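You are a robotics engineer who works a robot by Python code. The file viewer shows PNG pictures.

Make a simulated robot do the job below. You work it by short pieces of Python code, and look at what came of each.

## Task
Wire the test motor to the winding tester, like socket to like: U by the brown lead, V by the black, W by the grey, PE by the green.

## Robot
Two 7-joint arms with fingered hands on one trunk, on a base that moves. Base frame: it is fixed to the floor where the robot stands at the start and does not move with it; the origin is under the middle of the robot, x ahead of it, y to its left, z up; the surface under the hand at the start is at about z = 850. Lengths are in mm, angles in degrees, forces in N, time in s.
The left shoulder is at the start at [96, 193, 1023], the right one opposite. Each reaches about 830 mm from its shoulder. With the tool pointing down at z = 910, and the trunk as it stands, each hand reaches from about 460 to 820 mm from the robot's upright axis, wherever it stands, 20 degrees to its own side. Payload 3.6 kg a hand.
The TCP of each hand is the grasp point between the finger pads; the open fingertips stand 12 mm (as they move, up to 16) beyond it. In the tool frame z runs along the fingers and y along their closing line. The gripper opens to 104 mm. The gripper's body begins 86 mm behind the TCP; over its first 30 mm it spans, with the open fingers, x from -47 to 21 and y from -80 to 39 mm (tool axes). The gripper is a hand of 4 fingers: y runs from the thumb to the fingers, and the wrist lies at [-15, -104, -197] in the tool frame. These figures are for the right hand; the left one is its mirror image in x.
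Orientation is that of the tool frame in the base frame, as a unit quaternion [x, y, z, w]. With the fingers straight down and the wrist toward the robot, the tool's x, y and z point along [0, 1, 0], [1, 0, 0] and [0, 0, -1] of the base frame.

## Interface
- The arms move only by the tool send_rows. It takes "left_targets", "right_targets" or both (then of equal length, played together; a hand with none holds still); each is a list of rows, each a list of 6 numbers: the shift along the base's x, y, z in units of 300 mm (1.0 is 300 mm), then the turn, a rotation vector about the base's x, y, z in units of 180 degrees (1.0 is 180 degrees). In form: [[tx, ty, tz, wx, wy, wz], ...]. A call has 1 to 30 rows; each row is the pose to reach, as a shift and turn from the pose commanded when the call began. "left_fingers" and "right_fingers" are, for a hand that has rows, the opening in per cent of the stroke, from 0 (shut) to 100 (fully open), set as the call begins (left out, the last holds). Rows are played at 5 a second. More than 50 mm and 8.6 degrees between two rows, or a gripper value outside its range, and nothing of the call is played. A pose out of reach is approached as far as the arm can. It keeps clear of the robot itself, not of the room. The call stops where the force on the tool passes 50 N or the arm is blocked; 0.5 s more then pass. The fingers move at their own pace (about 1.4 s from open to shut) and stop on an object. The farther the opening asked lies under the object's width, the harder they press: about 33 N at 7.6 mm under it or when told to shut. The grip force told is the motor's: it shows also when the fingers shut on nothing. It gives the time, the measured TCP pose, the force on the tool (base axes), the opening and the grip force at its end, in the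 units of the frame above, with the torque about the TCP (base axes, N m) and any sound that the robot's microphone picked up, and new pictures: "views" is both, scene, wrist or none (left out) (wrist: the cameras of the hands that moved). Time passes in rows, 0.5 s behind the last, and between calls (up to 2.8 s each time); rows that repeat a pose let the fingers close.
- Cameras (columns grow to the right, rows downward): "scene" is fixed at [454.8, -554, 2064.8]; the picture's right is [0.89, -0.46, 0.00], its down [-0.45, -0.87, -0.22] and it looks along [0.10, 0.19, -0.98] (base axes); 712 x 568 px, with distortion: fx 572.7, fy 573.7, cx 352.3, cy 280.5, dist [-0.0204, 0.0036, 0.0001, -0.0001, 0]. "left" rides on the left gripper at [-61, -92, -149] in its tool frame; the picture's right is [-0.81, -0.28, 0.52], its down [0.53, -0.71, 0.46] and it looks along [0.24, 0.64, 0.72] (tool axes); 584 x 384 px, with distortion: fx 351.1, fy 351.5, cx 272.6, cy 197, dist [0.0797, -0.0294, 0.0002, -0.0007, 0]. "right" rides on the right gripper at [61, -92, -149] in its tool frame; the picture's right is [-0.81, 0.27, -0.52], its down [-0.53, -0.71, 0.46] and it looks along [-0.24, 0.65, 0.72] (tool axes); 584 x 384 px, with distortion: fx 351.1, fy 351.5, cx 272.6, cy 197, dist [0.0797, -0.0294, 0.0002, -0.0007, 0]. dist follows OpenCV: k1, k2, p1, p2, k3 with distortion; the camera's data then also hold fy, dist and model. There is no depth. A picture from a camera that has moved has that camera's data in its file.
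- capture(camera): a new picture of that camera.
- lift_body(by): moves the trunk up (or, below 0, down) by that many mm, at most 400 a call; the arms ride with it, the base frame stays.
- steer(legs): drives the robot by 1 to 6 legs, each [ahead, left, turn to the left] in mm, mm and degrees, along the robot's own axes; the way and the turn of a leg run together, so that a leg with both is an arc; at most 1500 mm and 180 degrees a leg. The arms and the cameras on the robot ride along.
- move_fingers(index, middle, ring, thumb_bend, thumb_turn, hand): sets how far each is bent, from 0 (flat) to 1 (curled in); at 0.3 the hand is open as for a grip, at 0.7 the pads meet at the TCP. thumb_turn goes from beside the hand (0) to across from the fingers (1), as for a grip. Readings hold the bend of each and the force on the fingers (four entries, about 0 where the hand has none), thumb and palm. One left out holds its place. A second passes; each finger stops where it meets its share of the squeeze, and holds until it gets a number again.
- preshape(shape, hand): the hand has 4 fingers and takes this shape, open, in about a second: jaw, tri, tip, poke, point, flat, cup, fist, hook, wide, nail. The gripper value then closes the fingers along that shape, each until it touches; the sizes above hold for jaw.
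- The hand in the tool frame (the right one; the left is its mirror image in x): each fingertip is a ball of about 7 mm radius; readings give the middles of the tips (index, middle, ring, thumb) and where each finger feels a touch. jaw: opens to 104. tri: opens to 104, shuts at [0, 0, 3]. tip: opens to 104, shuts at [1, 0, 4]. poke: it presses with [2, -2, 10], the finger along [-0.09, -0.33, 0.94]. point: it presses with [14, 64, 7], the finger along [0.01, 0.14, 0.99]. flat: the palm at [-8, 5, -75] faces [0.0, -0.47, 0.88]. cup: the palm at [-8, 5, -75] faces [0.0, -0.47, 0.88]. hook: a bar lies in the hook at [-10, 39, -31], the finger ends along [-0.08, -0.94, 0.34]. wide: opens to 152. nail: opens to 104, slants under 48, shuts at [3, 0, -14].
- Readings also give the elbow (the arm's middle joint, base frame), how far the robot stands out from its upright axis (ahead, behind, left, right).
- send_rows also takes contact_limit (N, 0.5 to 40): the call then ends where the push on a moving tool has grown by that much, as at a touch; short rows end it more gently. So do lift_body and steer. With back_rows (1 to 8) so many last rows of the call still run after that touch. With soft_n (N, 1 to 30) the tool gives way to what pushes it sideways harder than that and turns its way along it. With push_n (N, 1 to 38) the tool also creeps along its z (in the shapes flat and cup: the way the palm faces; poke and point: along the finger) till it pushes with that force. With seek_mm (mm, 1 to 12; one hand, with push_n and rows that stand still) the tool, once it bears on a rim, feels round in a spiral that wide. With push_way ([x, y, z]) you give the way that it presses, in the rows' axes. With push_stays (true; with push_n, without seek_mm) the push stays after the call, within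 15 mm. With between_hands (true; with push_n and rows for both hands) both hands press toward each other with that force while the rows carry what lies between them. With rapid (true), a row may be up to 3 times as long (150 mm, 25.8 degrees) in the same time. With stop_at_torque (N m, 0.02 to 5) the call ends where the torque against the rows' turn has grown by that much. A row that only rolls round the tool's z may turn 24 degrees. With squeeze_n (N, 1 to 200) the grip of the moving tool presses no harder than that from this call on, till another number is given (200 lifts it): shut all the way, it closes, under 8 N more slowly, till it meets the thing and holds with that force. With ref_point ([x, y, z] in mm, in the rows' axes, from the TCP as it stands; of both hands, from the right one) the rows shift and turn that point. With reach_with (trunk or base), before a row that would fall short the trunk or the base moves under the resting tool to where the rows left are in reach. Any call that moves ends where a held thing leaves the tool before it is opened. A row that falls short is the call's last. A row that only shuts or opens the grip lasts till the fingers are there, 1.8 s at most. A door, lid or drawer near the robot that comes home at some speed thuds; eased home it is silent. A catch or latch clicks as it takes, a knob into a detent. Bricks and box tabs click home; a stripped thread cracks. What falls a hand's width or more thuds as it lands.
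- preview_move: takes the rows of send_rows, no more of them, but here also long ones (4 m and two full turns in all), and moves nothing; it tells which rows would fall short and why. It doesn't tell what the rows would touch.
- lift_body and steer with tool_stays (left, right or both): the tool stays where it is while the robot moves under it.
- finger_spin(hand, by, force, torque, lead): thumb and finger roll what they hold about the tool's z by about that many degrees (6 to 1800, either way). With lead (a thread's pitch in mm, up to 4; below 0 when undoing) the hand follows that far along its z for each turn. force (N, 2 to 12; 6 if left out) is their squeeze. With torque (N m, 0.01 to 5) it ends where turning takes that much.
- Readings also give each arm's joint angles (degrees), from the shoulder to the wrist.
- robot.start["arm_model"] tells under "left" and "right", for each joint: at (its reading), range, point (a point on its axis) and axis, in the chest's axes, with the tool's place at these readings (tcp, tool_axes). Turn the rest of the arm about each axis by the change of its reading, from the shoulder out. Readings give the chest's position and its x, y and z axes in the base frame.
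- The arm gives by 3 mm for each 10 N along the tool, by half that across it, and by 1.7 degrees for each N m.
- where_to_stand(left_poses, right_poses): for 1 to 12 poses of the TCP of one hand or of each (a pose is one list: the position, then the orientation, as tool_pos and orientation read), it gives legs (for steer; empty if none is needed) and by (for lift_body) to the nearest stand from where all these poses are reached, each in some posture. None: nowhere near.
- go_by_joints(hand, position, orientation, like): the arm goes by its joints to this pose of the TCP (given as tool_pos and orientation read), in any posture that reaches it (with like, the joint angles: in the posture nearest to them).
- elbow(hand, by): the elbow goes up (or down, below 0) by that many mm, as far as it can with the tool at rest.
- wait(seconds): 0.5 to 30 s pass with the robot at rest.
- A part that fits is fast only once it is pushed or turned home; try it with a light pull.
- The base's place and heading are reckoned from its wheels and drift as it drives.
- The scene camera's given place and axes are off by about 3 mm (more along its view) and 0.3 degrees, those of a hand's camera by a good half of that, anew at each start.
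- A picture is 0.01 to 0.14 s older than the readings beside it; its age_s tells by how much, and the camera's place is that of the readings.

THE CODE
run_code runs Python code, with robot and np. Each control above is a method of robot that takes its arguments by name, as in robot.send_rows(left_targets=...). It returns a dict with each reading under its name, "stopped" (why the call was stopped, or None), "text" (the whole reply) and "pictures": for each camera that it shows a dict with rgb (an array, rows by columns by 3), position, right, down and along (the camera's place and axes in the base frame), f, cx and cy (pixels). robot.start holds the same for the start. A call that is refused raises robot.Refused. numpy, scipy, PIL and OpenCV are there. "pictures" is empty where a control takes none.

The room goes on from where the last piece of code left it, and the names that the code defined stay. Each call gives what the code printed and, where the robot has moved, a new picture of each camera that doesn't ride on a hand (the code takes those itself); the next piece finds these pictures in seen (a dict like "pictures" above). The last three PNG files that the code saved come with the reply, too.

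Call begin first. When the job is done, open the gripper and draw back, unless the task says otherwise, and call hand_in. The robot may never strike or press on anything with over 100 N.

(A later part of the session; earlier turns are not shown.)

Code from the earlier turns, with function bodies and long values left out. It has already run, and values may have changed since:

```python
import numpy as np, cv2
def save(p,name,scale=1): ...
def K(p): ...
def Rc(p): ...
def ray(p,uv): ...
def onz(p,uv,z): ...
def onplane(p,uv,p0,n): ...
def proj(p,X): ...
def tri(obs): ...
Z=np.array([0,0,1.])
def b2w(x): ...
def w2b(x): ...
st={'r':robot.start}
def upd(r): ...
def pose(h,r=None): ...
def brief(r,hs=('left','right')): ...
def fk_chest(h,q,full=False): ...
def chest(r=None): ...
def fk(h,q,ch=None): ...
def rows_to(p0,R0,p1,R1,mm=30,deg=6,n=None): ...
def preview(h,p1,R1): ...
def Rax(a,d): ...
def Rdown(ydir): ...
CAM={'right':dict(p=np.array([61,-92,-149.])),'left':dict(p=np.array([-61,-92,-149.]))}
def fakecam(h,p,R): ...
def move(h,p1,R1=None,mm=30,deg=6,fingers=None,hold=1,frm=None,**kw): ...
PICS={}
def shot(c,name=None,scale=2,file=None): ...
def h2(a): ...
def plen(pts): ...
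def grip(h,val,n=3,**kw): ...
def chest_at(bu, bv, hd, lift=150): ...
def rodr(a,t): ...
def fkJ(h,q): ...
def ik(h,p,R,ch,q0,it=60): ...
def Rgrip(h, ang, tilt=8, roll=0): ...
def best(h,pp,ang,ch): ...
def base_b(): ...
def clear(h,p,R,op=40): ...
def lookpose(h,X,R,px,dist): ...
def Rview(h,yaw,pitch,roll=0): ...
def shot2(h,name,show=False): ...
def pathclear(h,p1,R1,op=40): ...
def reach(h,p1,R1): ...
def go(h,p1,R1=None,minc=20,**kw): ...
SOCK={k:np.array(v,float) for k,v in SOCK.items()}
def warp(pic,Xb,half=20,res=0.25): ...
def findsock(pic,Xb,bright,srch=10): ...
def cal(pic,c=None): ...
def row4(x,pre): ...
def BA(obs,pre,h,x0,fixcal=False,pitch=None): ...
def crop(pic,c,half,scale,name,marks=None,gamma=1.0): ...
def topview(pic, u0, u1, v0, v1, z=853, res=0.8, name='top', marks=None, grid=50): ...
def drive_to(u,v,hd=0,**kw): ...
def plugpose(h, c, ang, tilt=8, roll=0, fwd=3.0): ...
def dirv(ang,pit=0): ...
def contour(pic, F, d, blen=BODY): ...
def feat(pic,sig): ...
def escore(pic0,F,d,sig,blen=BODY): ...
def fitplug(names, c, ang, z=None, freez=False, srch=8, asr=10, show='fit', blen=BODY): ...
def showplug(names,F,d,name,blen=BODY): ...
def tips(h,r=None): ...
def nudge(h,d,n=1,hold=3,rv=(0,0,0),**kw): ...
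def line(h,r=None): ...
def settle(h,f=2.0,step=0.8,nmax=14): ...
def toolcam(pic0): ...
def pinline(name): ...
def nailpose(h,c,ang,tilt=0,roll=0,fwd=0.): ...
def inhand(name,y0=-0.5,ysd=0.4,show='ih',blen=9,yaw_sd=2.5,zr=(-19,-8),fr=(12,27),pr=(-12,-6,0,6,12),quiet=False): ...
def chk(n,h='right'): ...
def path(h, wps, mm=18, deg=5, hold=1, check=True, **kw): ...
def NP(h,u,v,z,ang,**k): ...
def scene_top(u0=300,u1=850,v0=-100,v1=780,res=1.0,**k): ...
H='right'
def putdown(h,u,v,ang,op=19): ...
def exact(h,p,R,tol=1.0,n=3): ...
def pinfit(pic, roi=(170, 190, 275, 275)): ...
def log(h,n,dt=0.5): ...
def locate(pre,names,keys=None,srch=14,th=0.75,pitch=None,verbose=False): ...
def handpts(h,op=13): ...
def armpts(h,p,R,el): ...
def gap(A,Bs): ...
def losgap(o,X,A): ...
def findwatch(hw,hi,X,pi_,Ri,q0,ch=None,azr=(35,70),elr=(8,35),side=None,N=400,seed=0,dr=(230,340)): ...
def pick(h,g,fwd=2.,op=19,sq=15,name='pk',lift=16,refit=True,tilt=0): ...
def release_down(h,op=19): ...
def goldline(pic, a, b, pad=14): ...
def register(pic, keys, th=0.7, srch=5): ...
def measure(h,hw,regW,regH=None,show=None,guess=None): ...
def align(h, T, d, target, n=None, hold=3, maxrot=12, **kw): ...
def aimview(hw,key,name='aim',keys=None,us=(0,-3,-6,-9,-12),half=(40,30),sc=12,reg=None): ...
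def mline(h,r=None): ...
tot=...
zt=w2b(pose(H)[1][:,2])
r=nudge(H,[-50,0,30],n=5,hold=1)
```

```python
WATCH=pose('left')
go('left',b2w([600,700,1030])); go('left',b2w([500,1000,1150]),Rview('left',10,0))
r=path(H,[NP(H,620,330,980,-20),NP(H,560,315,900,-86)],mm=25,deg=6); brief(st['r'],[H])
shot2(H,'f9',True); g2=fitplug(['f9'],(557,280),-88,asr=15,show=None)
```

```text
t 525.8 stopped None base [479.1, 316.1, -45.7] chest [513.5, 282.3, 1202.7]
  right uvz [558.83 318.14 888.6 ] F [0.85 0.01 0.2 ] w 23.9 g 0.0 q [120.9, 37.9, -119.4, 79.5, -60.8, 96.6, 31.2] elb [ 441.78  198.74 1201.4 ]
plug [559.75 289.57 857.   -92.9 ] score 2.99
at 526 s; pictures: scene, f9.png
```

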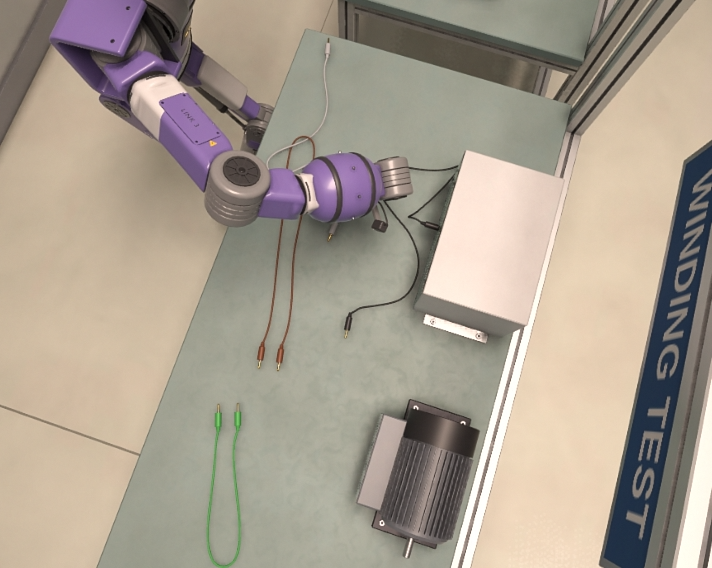

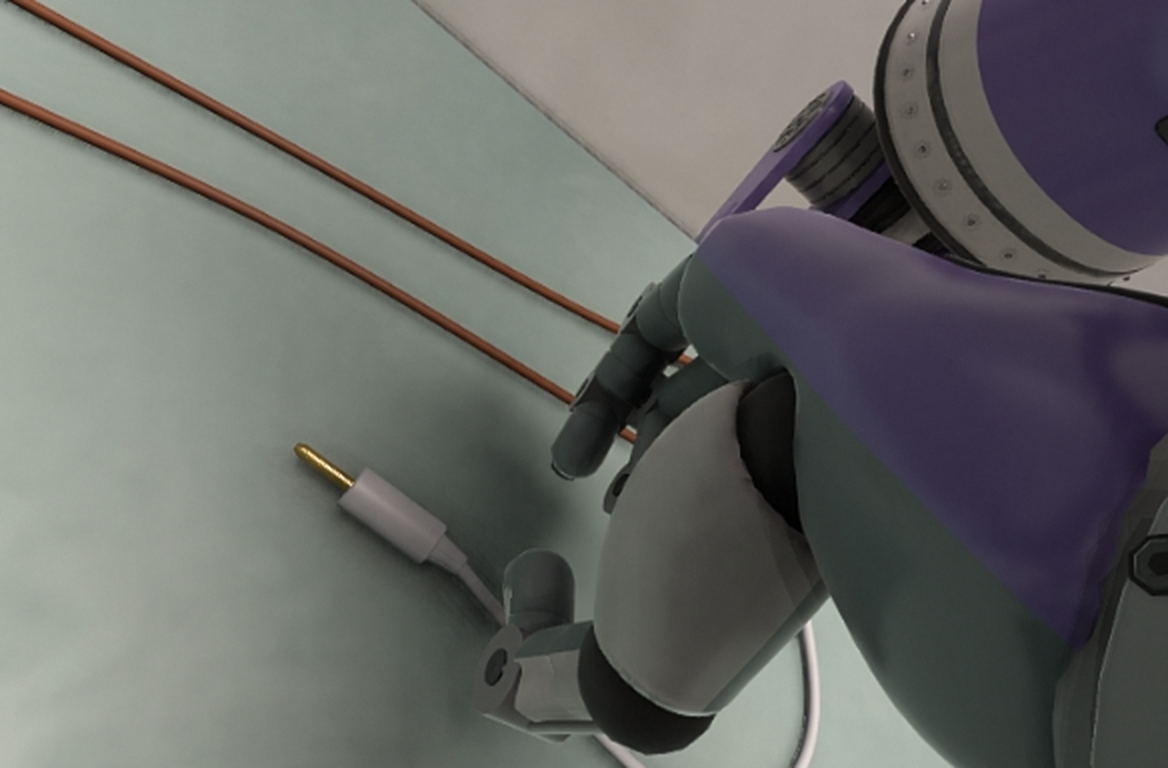

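```python
grip(H,19,4)
g2=pick(H,g2,fwd=1,sq=20)
if g2 is not None:
    r=path(H,[NP(H,555,270,920,-90),NP(H,500,150,930,-85),NP(H,495,80,890,-78)],mm=16); line(H); brief(st['r'],[H]); shot2(H,'f10',True); scene_top();
```

```text
plug [558.79 289.76 857.   -92.56] score 3.19
p [557.7  293.73 842.1 ] F [ 0.   -0.42  2.  ] w 20.6 g 0.1 ff [2.3, 0.1, 0.1, 0.0, 0.0, 0.0] 
   tipz [856.19 857.13] [[5.8, 13.1, -6.5], None, None, None] off [-0.51  1.27  1.9 ]
p [558.27 293.03 857.7 ] F [ 0.29 -0.28  0.5 ] w 9.7 g 5.3 ff [3.4, 0.0, 0.0, 0.1, 3.4, 0.1] 
p [558.27 292.89 857.7 ] F [-0.49 -0.36  0.6 ] w 6.8 g 19.9 ff [16.9, 0.0, 0.0, 0.0, 16.5, 0.1] 
    [[3.0, 5.2, -12.8], None, None, [3.1, -7.2, -14.3]]
p [494.13  82.66 875.8 ] F [-0.14 -0.57  0.6 ] w 6.6 g 19.9 ff [17.5, 0.0, 0.1, 0.0, 17.1, 0.0] 
t 545.6 stopped None base [479.1, 316.1, -45.7] chest [511.9, 283.2, 1208.6]
  right uvz [494.13  82.66 875.8 ] F [-0.14 -0.57  0.6 ] w 6.6 g 19.9 q [121.9, 64.0, -125.0, 77.5, -81.1, 99.4, -1.5] elb [ 334.48  104.82 1202.8 ]
at 546 s; pictures: scene, f10.png, top.png
```

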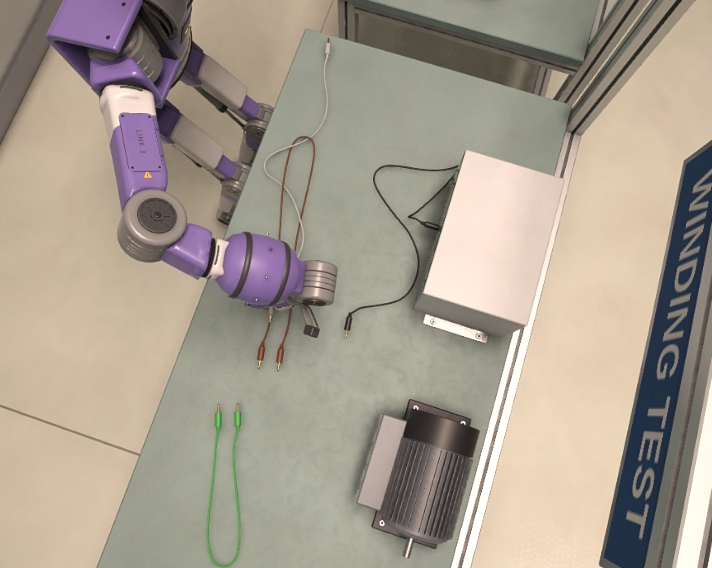

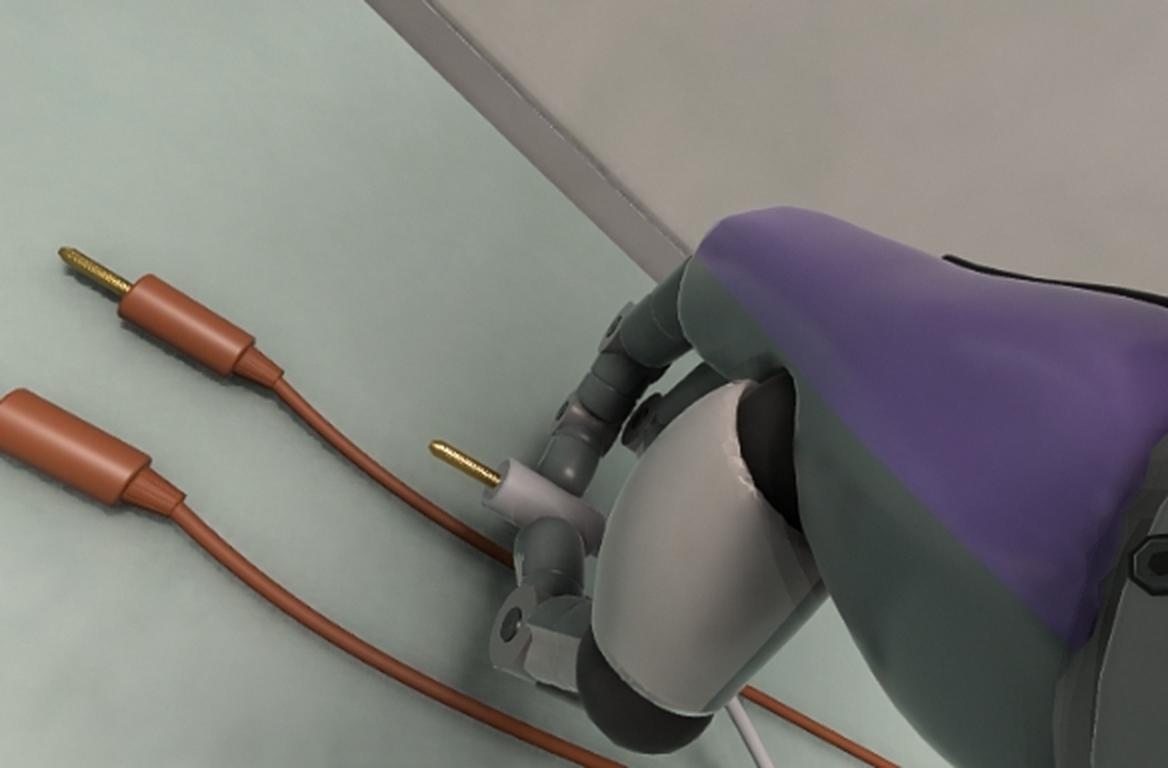

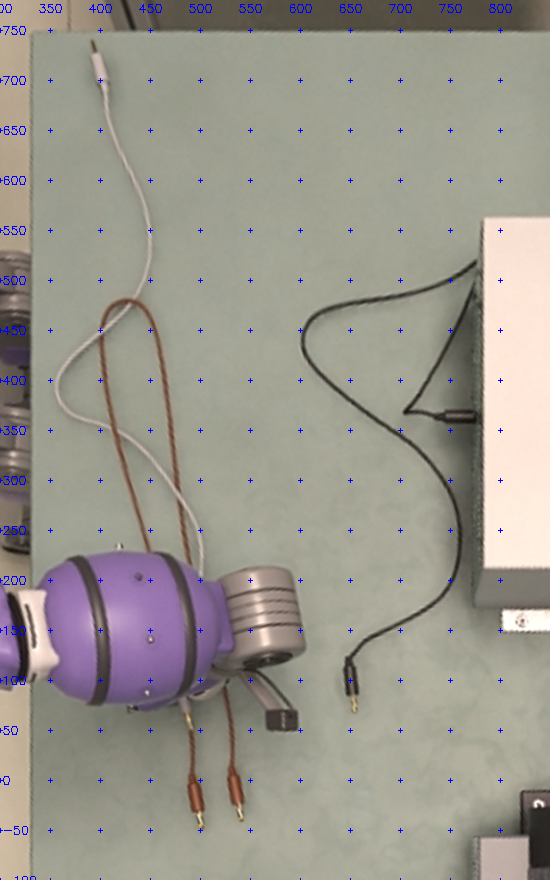

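```python
q=cal(PICS['f10'])
print('A',[w2b(onz(q,h2(a),853)) for a in [(380,472),(510,560),(745,692)]]); print('B',[w2b(onz(q,h2(a),853)) for a in [(300,608),(450,692),(600,762)]])
bA=fitplug(['f10'],(503,-20),-79,show=None); print(w2b(onz(q,h2((75,445)),857)))
```

```text
A [array([494.32,  43.39, 853.  ]), array([488.53,  87.82, 853.  ]), array([468.29, 175.11, 853.  ])]
B [array([534.72,  50.86, 853.  ]), array([527.56,  92.62, 853.  ]), array([516.21, 137.55, 853.  ])]
plug [500.08 -16.35 857.   -79.24] score 4.28
[538.7  -8.7 857. ]
at 546 s; pictures: none, as the robot has not moved
```

```python
path(H,[NP(H,512,70,880,-83)],mm=8)
putdown(H,512,70,-83,op=17); shot2(H,'f11',True)
r=path(H,[NP(H,520,150,980,-60),NP(H,560,400,990,10),NP(H,520,600,960,65)],mm=35,deg=7)
r=upd(robot.elbow(hand=H,by=60))
r=path(H,[NP(H,425,675,900,97)],mm=25,deg=6); brief(st['r'],[H])
shot2(H,'f12'); g1=fitplug(['f12'],(410,702),102,asr=15,show='fit'); scene_top();
```

```text
p [512.27  70.87 844.2 ] F [-0.21 -0.78  1.4 ] w 6.5 g 20.2 ff [18.6, 0.0, 0.0, 0.1, 18.0, 0.0] 
p [512.26  71.01 844.4 ] F [-0.64  0.49  1.  ] w 12.9 g 0.4 ff [0.1, 0.0, 0.0, 0.0, 0.3, 0.0] 
t 564.1 stopped None base [479.1, 316.1, -45.7] chest [511.5, 284.1, 1210.9]
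  right uvz [424.65 671.1  887.4 ] F [0.49 0.08 0.4 ] w 17.9 g 0.0 q [118.9, -7.3, -116.7, 124.5, -131.8, 90.1, -46.9] elb [ 482.84  436.56 1208.6 ]
plug [409.36 702.31 857.   104.55] score 3.29
at 565 s; pictures: scene, f11.png, fit.png, top.png
```

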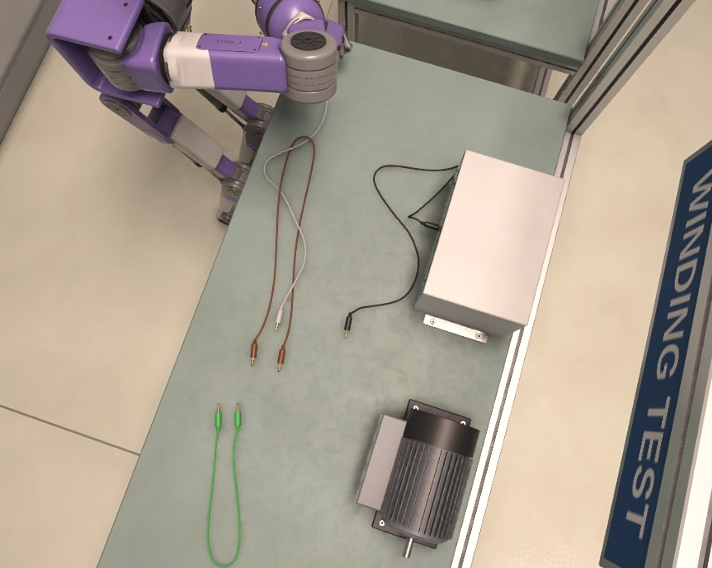

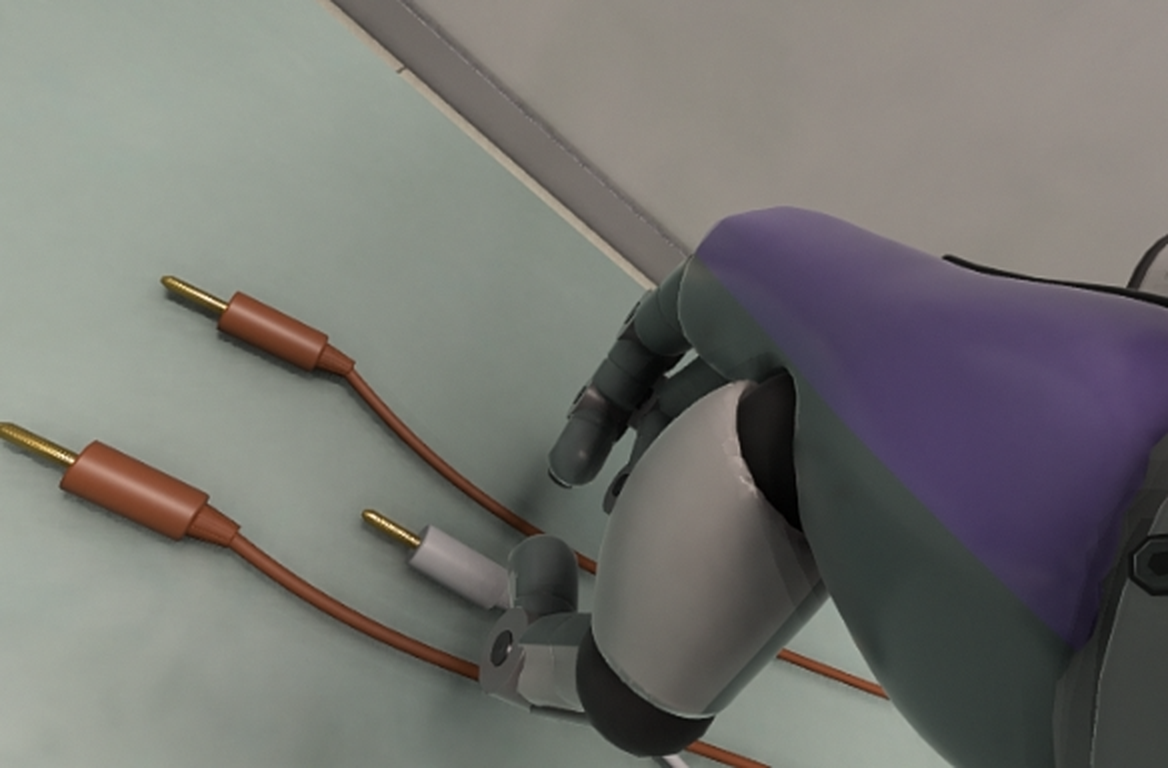

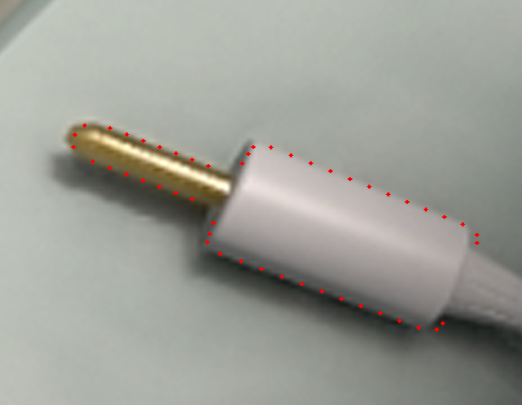

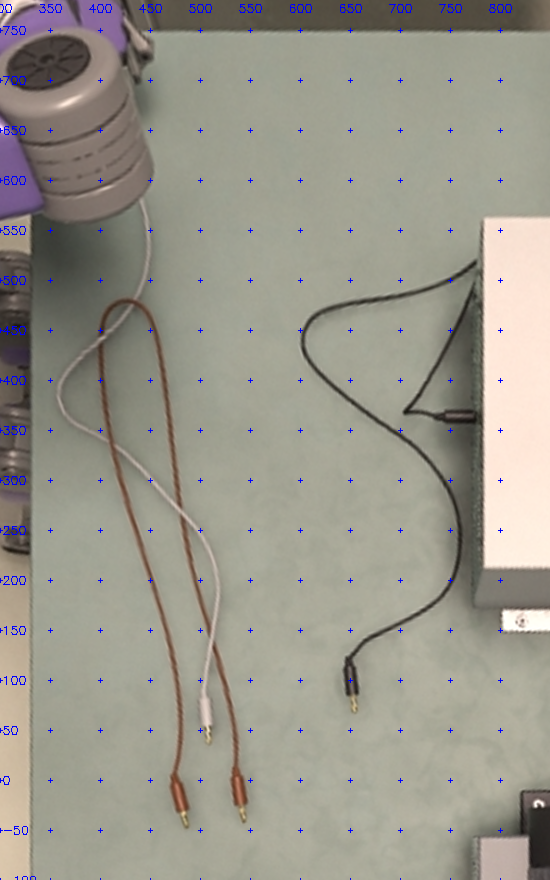

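```python
grip(H,19,4); r=upd(robot.elbow(hand=H,by=20))
g1=pick(H,g1,fwd=2,sq=20)
if g1 is not None:
    r=path(H,[NP(H,470,690,905,75),NP(H,600,600,930,35),NP(H,660,450,945,0,roll=10)],mm=18); line(H); brief(st['r'],[H]); scene_top();
```

```text
plug [410.5  704.66 857.   104.57] score 3.35
p [410.89 699.9  842.5 ] F [0.56 0.43 2.5 ] w 19.6 g 0.0 ff [2.8, 0.1, 0.0, 0.0, 0.0, 0.0] 
   tipz [856.91 856.73] [[6.2, 14.9, -6.9], None, None, None] off [-0.31 -0.82  1.5 ]
p [410.74 700.46 858.8 ] F [-0.5   0.35  0.4 ] w 7.9 g 5.1 ff [4.1, 0.0, 0.0, 0.0, 4.2, 0.0] 
p [410.88 700.61 858.8 ] F [-0.15  0.42  0.4 ] w 7.1 g 20.2 ff [17.3, 0.0, 0.1, 0.0, 17.1, 0.0] 
    [[3.4, 6.7, -12.6], None, None, [3.1, -6.1, -15.0]]
p [657.01 452.85 933.3 ] F [ 0.28  0.14 -0.9 ] w 6.5 g 20.2 ff [18.2, 0.1, 0.0, 0.0, 17.5, 0.1] 
t 586.6 stopped None base [479.1, 316.1, -45.7] chest [511.9, 282.4, 1208.7]
  right uvz [657.01 452.85 933.3 ] F [ 0.28  0.14 -0.9 ] w 6.5 g 20.2 q [118.2, 19.8, -104.8, 80.8, -98.1, 100.4, -29.6] elb [ 478.37  292.05 1205.5 ]
at 587 s; pictures: scene, top.png
```

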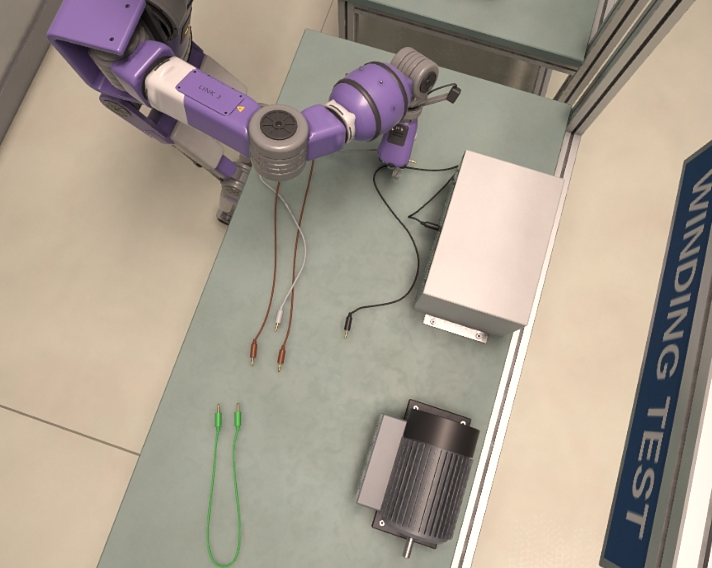

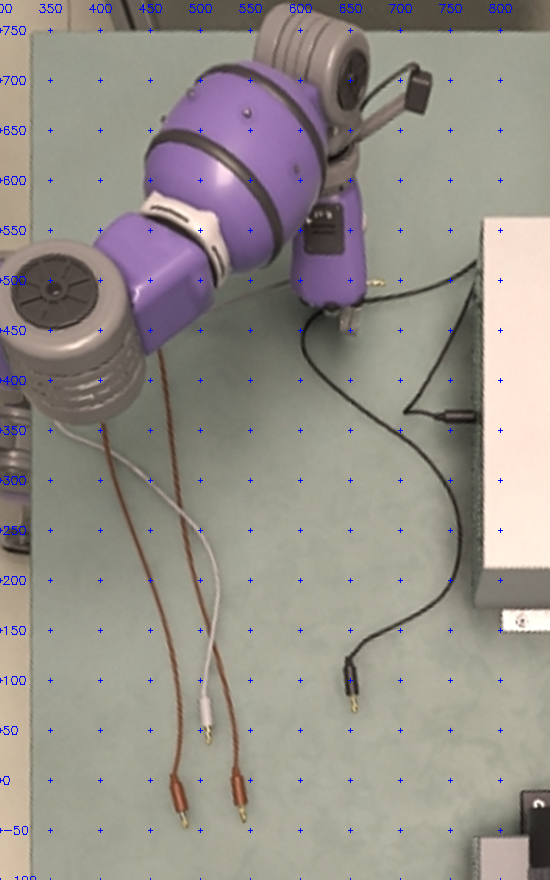

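```python
wps=[NP(H,680,320,945,-15,roll=20),NP(H,700,205,940,-20,roll=20),NP(H,690,296,903,0,tilt=3,roll=25)]
print([clear(H,*w) for w in wps])
r=path(H,wps,mm=12); line(H); brief(st['r'],[H]); scene_top(name='top')
def turn_about_cam(h,p,R,Rw):
    o=p+R@CAM[h]['p']; R2=Rw@R; return o-R2@CAM[h]['p'],R2
pW,RW=turn_about_cam('left',*WATCH,Rax(Z,-14)); pW=pW+b2w([10,-25,0]); print(w2b(pW),clear('left',pW,RW),proj(fakecam('left',pW,RW),[b2w(SOCK['tW']),b2w(SOCK['tW']-[55,0,0])]))
r=go('left',b2w([600,700,1020]),RW); r=go('left',pW,RW)
shot2('left','wL',True); shot2('right','wR',True);
```

```text
[(np.float64(66.8), (13, 1)), (np.float64(45.0), (9, 1)), (np.float64(35.0), (0, 0))]
p [688.67 301.03 890.4 ] F [ 0.51 -1.2  -0.5 ] w 7.2 g 19.6 ff [17.1, 0.0, 0.0, 0.1, 17.0, 0.1] 
t 593.3 stopped None base [479.1, 316.1, -45.7] chest [512.9, 284.0, 1210.3]
  right uvz [688.67 301.03 890.4 ] F [ 0.51 -1.2  -0.5 ] w 7.2 g 19.6 q [113.5, 43.9, -104.1, 79.3, -100.1, 79.6, -51.7] elb [ 420.92  174.8  1188.5 ]
[697.06 502.47 925.  ] (np.float64(41.3), (1, 1)) [[456.23 136.12]
 [506.21 180.29]]
!! move left stopped None err [-3.42 -0.32  2.3 ] 0.4
!! move left stopped None err [3.42 0.76 0.1 ] 0.3
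at 600 s; pictures: scene, top.png, wL.png, wR.png
```

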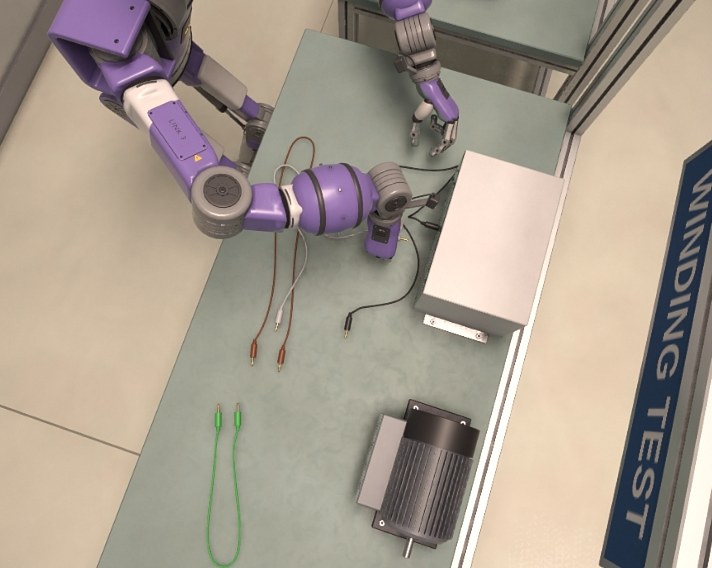

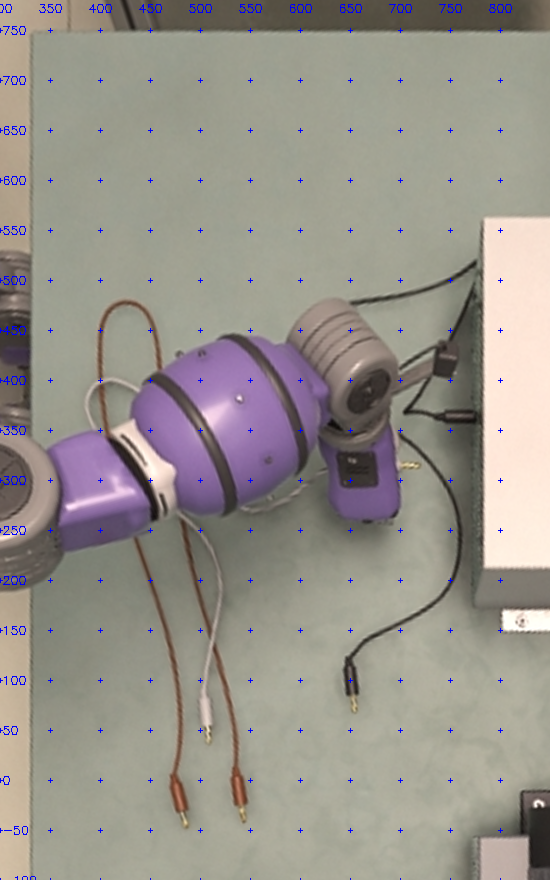

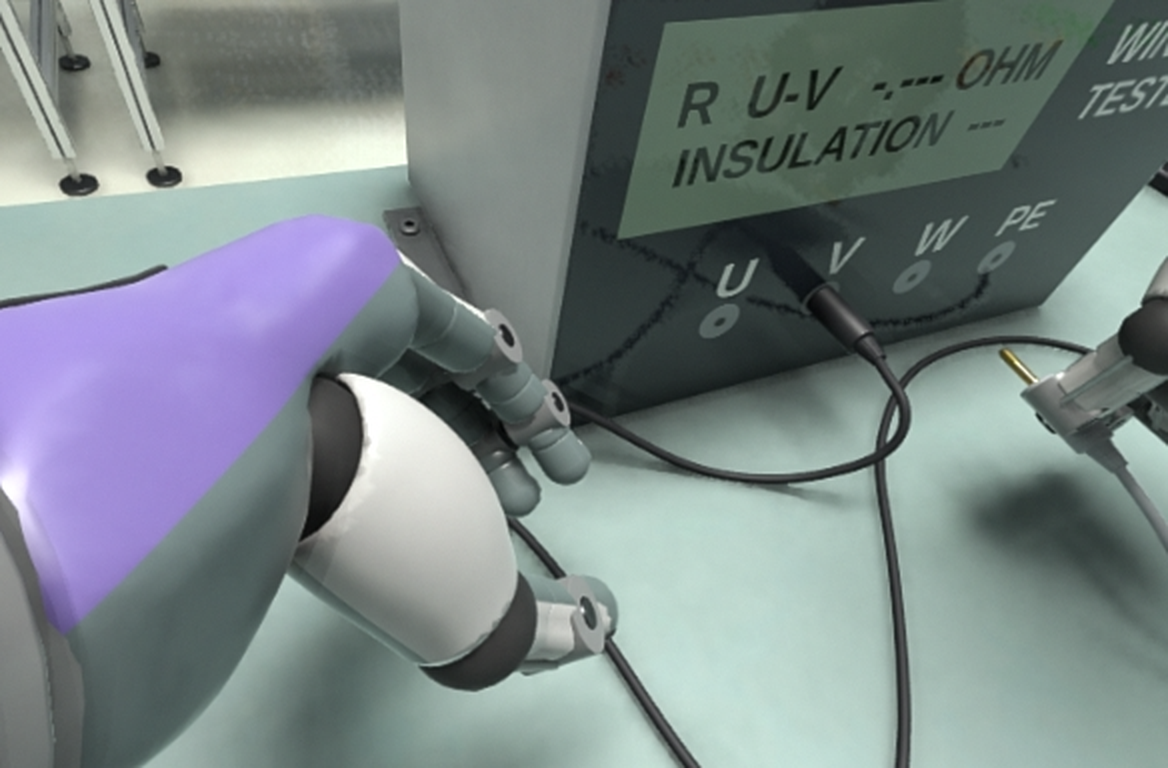

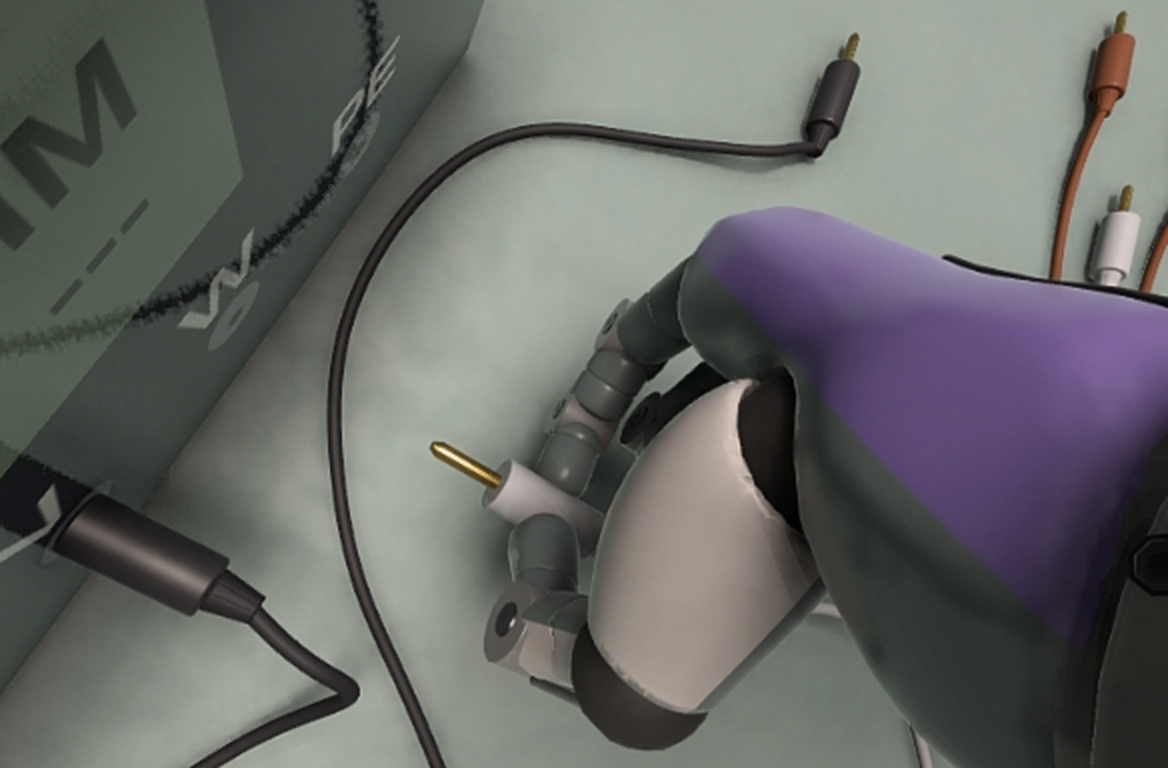

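```python
def approach(h,hw,key,keysW,keysH,standoff=6,maxrot=12):
    pw=shot2(hw,'wW'); ph=shot2(h,'wH')
    regW,eW=register(pw,keysW); regH,eH=register(ph,keysH,th=0.72)
    m=measure(h,hw,regW,eH,'ms')
    if m is None: return None
    T,d,gs=m; print('  off',w2b(T)-SOCK[key])
    return regW,eH,T,d,gs
regW,eH,T,d,gs=approach(H,'left','tW',['tU','tW','tPE'],['tW'])
```

```text
reg left [('tU', 0.95), ('tW', 0.95), ('tPE', 0.87)] [-0.07 -0.41 -3.28  0.08  0.17 -0.04] 5.8
  reg right [('tW', 0.81)] [ 0.04  2.59  0.14 -0.05  0.   -0.02] 2.9
  tip [722.52 299.86 907.56] yaw 1.8 pitch 8.4 in tool [ 34.42  -6.28 -15.47] [ 1.   -0.07 -0.07] sin 0.72 w tip res [0.66 0.72]
  off [-50.59   3.15   4.42]
at 601 s; pictures: scene, ms.png
```

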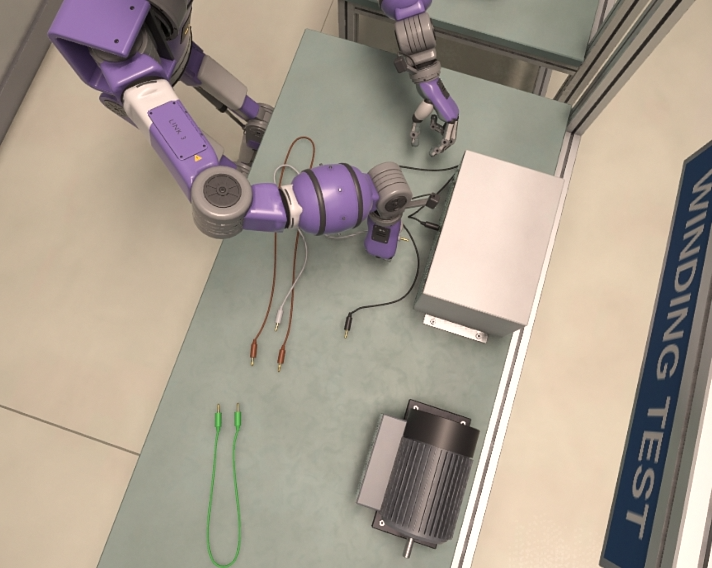

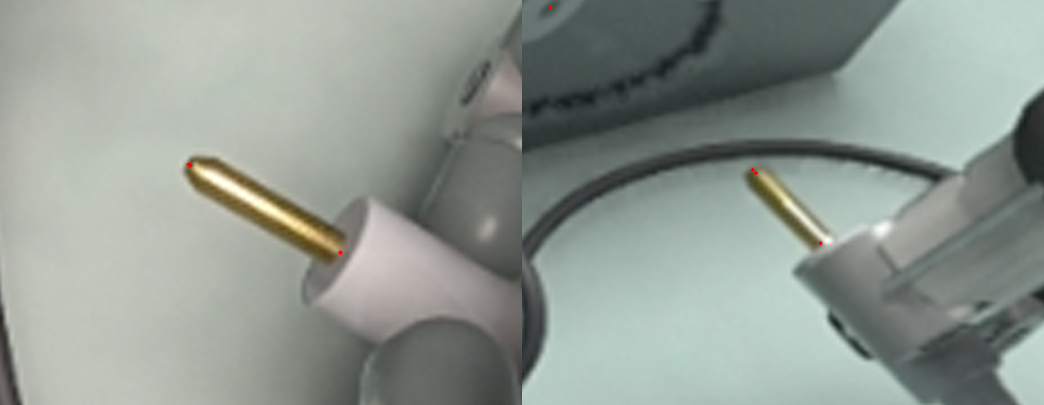

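```python
def align2(h,T,rv_b,target,hold=3,**kw):
    rv=b2w(np.radians(rv_b)); dp=b2w(target)-T; n=int(max(1,np.ceil(np.linalg.norm(dp)/6),np.ceil(np.degrees(np.linalg.norm(rv))/2)))
    rows=[[float(x) for x in np.r_[dp*k/n/300,rv*k/n/np.pi]] for k in range(1,n+1)]; rows+=[rows[-1]]*hold
    return upd(robot.send_rows(**{h+'_targets':rows},ref_point=[float(x) for x in T-pose(h)[0]],**kw))
T,d,gs=measure(H,'left',regW,eH,None,gs)
r=align2(H,T,[0,1.0,-2.5],SOCK['tW']-[6,0,0],contact_limit=3); line(H); print(clear(H,*pose(H)))
q=aimview('left','tW',keys=['tU','tW','tPE'])
```

```text
tip [722.53 299.87 907.57] yaw 1.9 pitch 9.1 in tool [ 34.43  -6.3  -15.48] [ 0.99 -0.07 -0.08] sin 0.72 w tip res [0.5  0.55]
p [733.02 299.5  885.6 ] F [-0.29  0.42 -0.3 ] w 6.5 g 19.9 ff [17.2, 0.0, 0.0, 0.0, 16.9, 0.0] 
(np.float64(17.6), (11, 1))
  reg left [('tU', 0.95), ('tW', 0.82)] [-0.01 -0.37 -3.69  0.09  0.16 -0.06] 6.8
at 603 s; pictures: scene, aim.png
```

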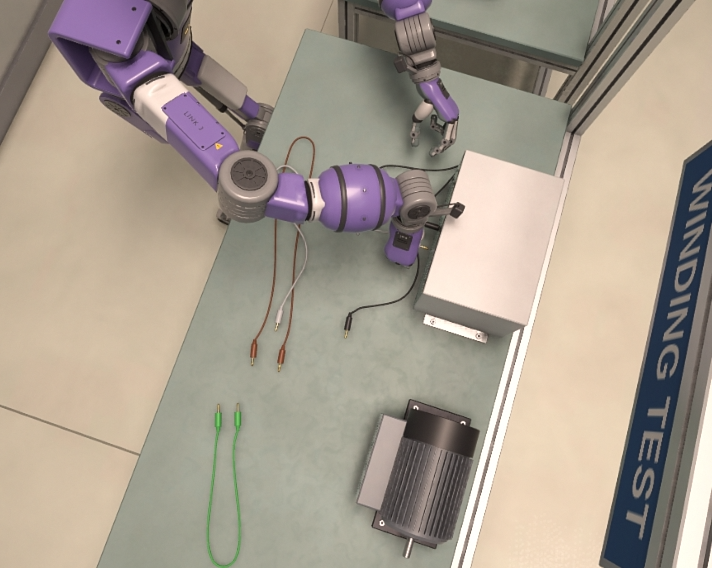

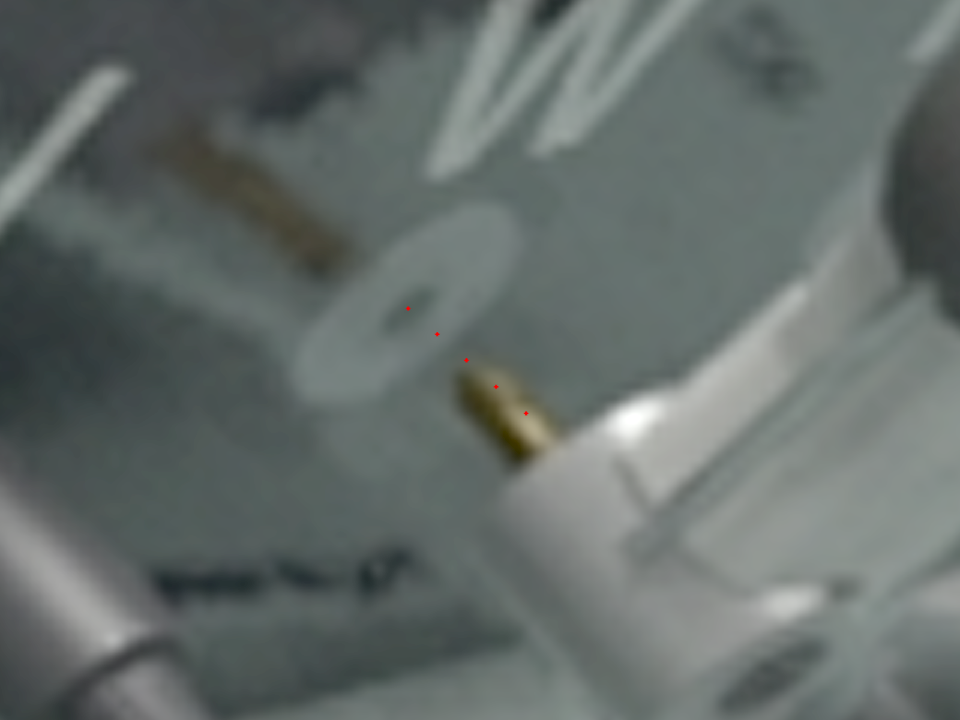

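```python
def push_in(h,steps,fmax=15.,comply=0.35,verbose=True):
    # steps: list of [du,dv,dz]; gives way to side forces; ends at the snap or at fmax
    tot=np.zeros(3); c=np.zeros(3); snap=False
    for s in steps:
        d=np.array(s,float)+c; r=nudge(h,d,hold=2); tot+=d; F=w2b(r[h+'_mean force']); Tq=w2b(r[h+'_ft_torque'])
        c=np.array([0,F[1],F[2]])*comply; c[np.abs(c)<0.25]=0; c=c.clip(-1,1)
        if verbose: print(tot,'p',w2b(pose(h)[0]),'F',F,'T',Tq,'w',r[h+'_width'],'g',r[h+'_gripper_force'],r.get('heard') or '')
        if r.get('heard') and 'snap' in str(r['heard']): snap=True; break
        if -F[0]>fmax or r['stopped']: break
    return snap
s=push_in(H,[[4,-.5,.5],[2,0,0],[2,0,0],[1.5,0,0.3]],fmax=5)
q=aimview('left','tW',reg=q)
```

```text
[ 4.  -0.5  0.5] p [737.48 298.2  886.4 ] F [ 0.11  0.09 -0.13] T [-0.03 -0.   -0.03] w 6.5 g 19.8 
[ 6.  -0.5  0.5] p [739.6  299.07 886.4 ] F [ 0.03  0.06 -0.24] T [-0.01 -0.01 -0.04] w 6.5 g 19.9 
[ 8.  -0.5  0.5] p [739.6  299.21 887.  ] F [ 0.05  0.29 -0.02] T [-0.01 -0.01 -0.02] w 6.5 g 20.0 
[ 9.5 -0.5  0.8] p [742.71 299.52 887.3 ] F [-0.64  0.91  0.23] T [-0.02 -0.01  0.04] w 6.5 g 19.8
at 606 s; pictures: scene, aim.png
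```

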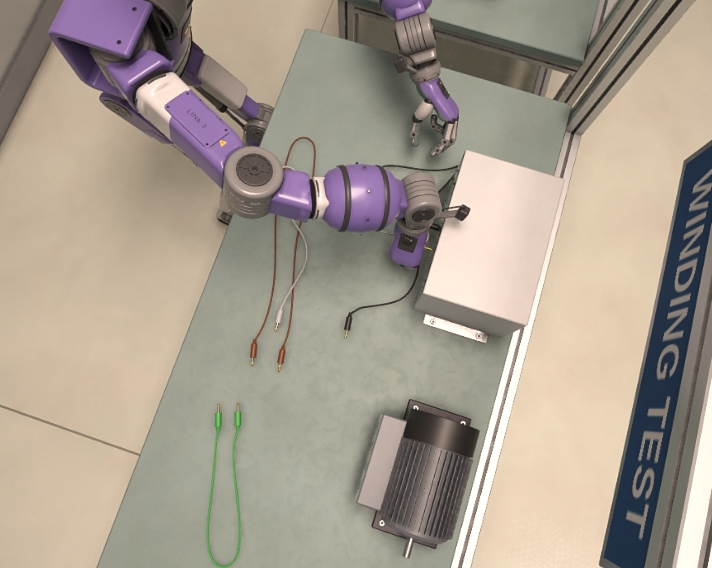

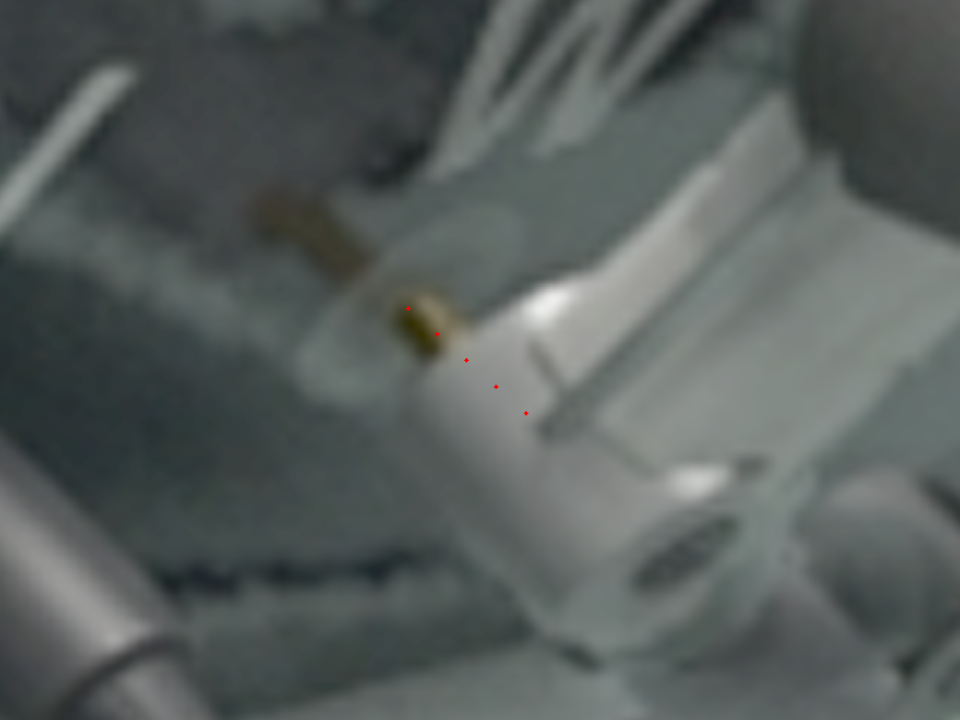

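```python
s=push_in(H,[[1.5,0,0.8],[1.5,0,0.8],[1.5,0,0.8],[1.5,0,.6],[2,0,0],[2,0,0],[2,0,0]]+[[1.3,0,0]]*8,fmax=16,comply=0.25); print(s)
```

```text
[1.5 0.  0.8] p [743.43 297.97 887.6 ] F [-0.78  1.26 -0.16] T [-0.    0.04  0.02] w 6.5 g 20.0 
[3.   0.31 1.6 ] p [744.82 300.67 887.6 ] F [-2.5   0.19 -0.83] T [ 0.01  0.01 -0.03] w 6.5 g 19.9 
[4.5  0.31 2.4 ] p [746.46 299.2  889.9 ] F [-3.83  0.07 -0.53] T [ 0.    0.   -0.01] w 6.5 g 20.0 
[6.   0.31 3.  ] p [747.38 298.99 888.1 ] F [-3.4  -0.28 -1.03] T [ 0.01  0.01 -0.01] w 6.5 g 19.6 
[8.   0.31 2.74] p [749.98 300.36 888.6 ] F [-3.05 -0.83 -0.56] T [-0.02 -0.04 -0.04] w 6.5 g 20.0 
[10.    0.31  2.74] p [751.26 299.95 889.4 ] F [-4.37 -0.79 -0.89] T [ 0.   -0.03 -0.02] w 6.5 g 19.8 
[12.    0.31  2.74] p [752.61 298.9  889.1 ] F [-6.35 -0.55 -0.57] T [-0.01 -0.06 -0.01] w 6.5 g 20.1 
[13.3   0.31  2.74] p [753.83 297.14 888.2 ] F [-7.95 -0.68 -0.13] T [ 0.01 -0.07 -0.07] w 6.5 g 20.5 
[14.6   0.31  2.74] p [755.58 298.92 889.3 ] F [-8.89 -0.4  -0.42] T [ 0.02 -0.13 -0.03] w 6.4 g 19.9 
[15.9   0.31  2.74] p [756.22 298.86 889.  ] F [-11.13  -0.67  -0.01] T [-0.03 -0.18 -0.02] w 6.4 g 20.2 
[17.2   0.31  2.74] p [756.36 298.43 889.3 ] F [-11.8   -0.45   0.18] T [ 0.01 -0.13 -0.04] w 6.4 g 20.2 
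[18.5   0.31  2.74] p [758.19 299.72 888.  ] F [-9.33 -0.03  0.04] T [ 0.   -0.17  0.  ] w 6.4 g 20.4 snap
True
at 615 s; pictures: scene
```

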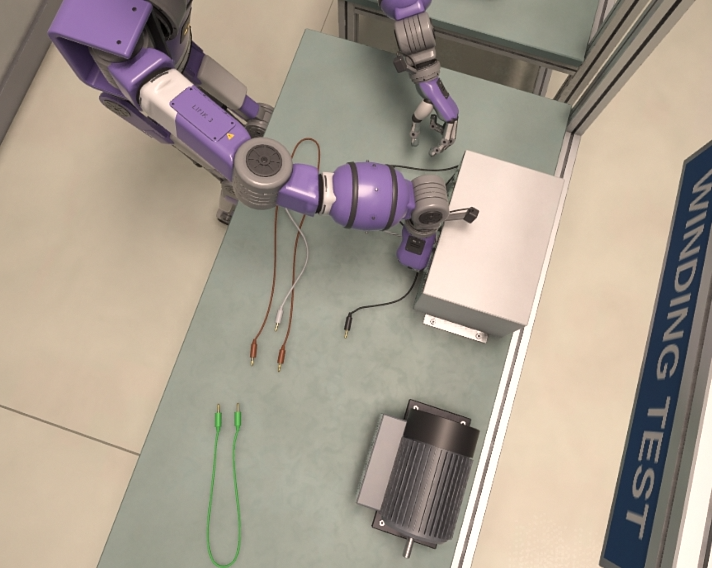

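```python
def finish(h,op=21,back=50):
    for i in range(3):
        r=nudge(h,[1.2,0,0],hold=2); F=w2b(r[h+'_mean force'])
        if -F[0]>12: break
    u1=w2b(pose(h)[0])[0]; print('seated',round(u1,1),F)
    r=nudge(h,[F[0]/2.2,0,0],n=2,hold=2)
    for i in range(5):
        r=nudge(h,[-1.1,0,0],hold=2); F=w2b(r[h+'_mean force'])
        if F[0]>3: break
    print('pull',round(w2b(pose(h)[0])[0],1),F,r.get('heard'))
    r=nudge(h,[(F[0]+9)/2.1,0,0],n=3,hold=2); F=w2b(r[h+'_mean force']); print('again',round(w2b(pose(h)[0])[0],1),F)
    r=nudge(h,[(F[0]+2)/2.2,0,0],n=1,hold=1)
    r=grip(h,op,7); line(h)
    zt=w2b(pose(h)[1][:,2])
    r=nudge(h,-zt*25+[-6,0,0],n=5,hold=0,contact_limit=4); line(h)
    if not r['stopped']: r=nudge(h,[-back,0,35],n=5,hold=1)
finish(H)
shot2('left','wL',True)
go('left',b2w([600,700,1030])); go('left',b2w([560,870,1140]),Rview('left',10,0))
path(H,[NP(H,600,280,1050,20,roll=10),NP(H,560,300,1140,45)],mm=30,deg=7); brief(st['r'])
```

```text
seated 760.5 [-12.95  -0.74  -0.69]
pull 758.8 [ 3.11 -1.99 -1.87] None
again 760.1 [-9.67 -0.85  0.81]
p [758.9  299.02 890.3 ] F [-0.21 -0.5   0.2 ] w 25.2 g 0.0 ff [0.1, 0.0, 0.0, 0.0, 0.3, 0.0] 
p [752.21 287.51 911.5 ] F [ 0.07 -0.21  0.1 ] w 23.9 g 0.1 ff [0.1, 0.0, 0.0, 0.0, 0.0, 0.1] 
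t 631.8 stopped None base [479.1, 316.1, -45.7] chest [509.8, 285.3, 1218.7]
  left uvz [ 561.01  870.5  1139.5 ] F [-0.35 -0.92  0.  ] w 26.3 g 0.0 q [125.6, 78.1, -76.0, 125.2, 75.3, -88.7, 55.4] elb [ 261.42 1054.43 1234.  ]
  right uvz [ 558.45  297.2  1126.1 ] F [-0.    0.42 -0.3 ] w 23.9 g 0.1 q [141.1, 61.2, -97.4, 126.6, -106.2, 106.8, -76.9] elb [ 326.29  110.76 1286.7 ]
at 632 s; pictures: scene, wL.png
```

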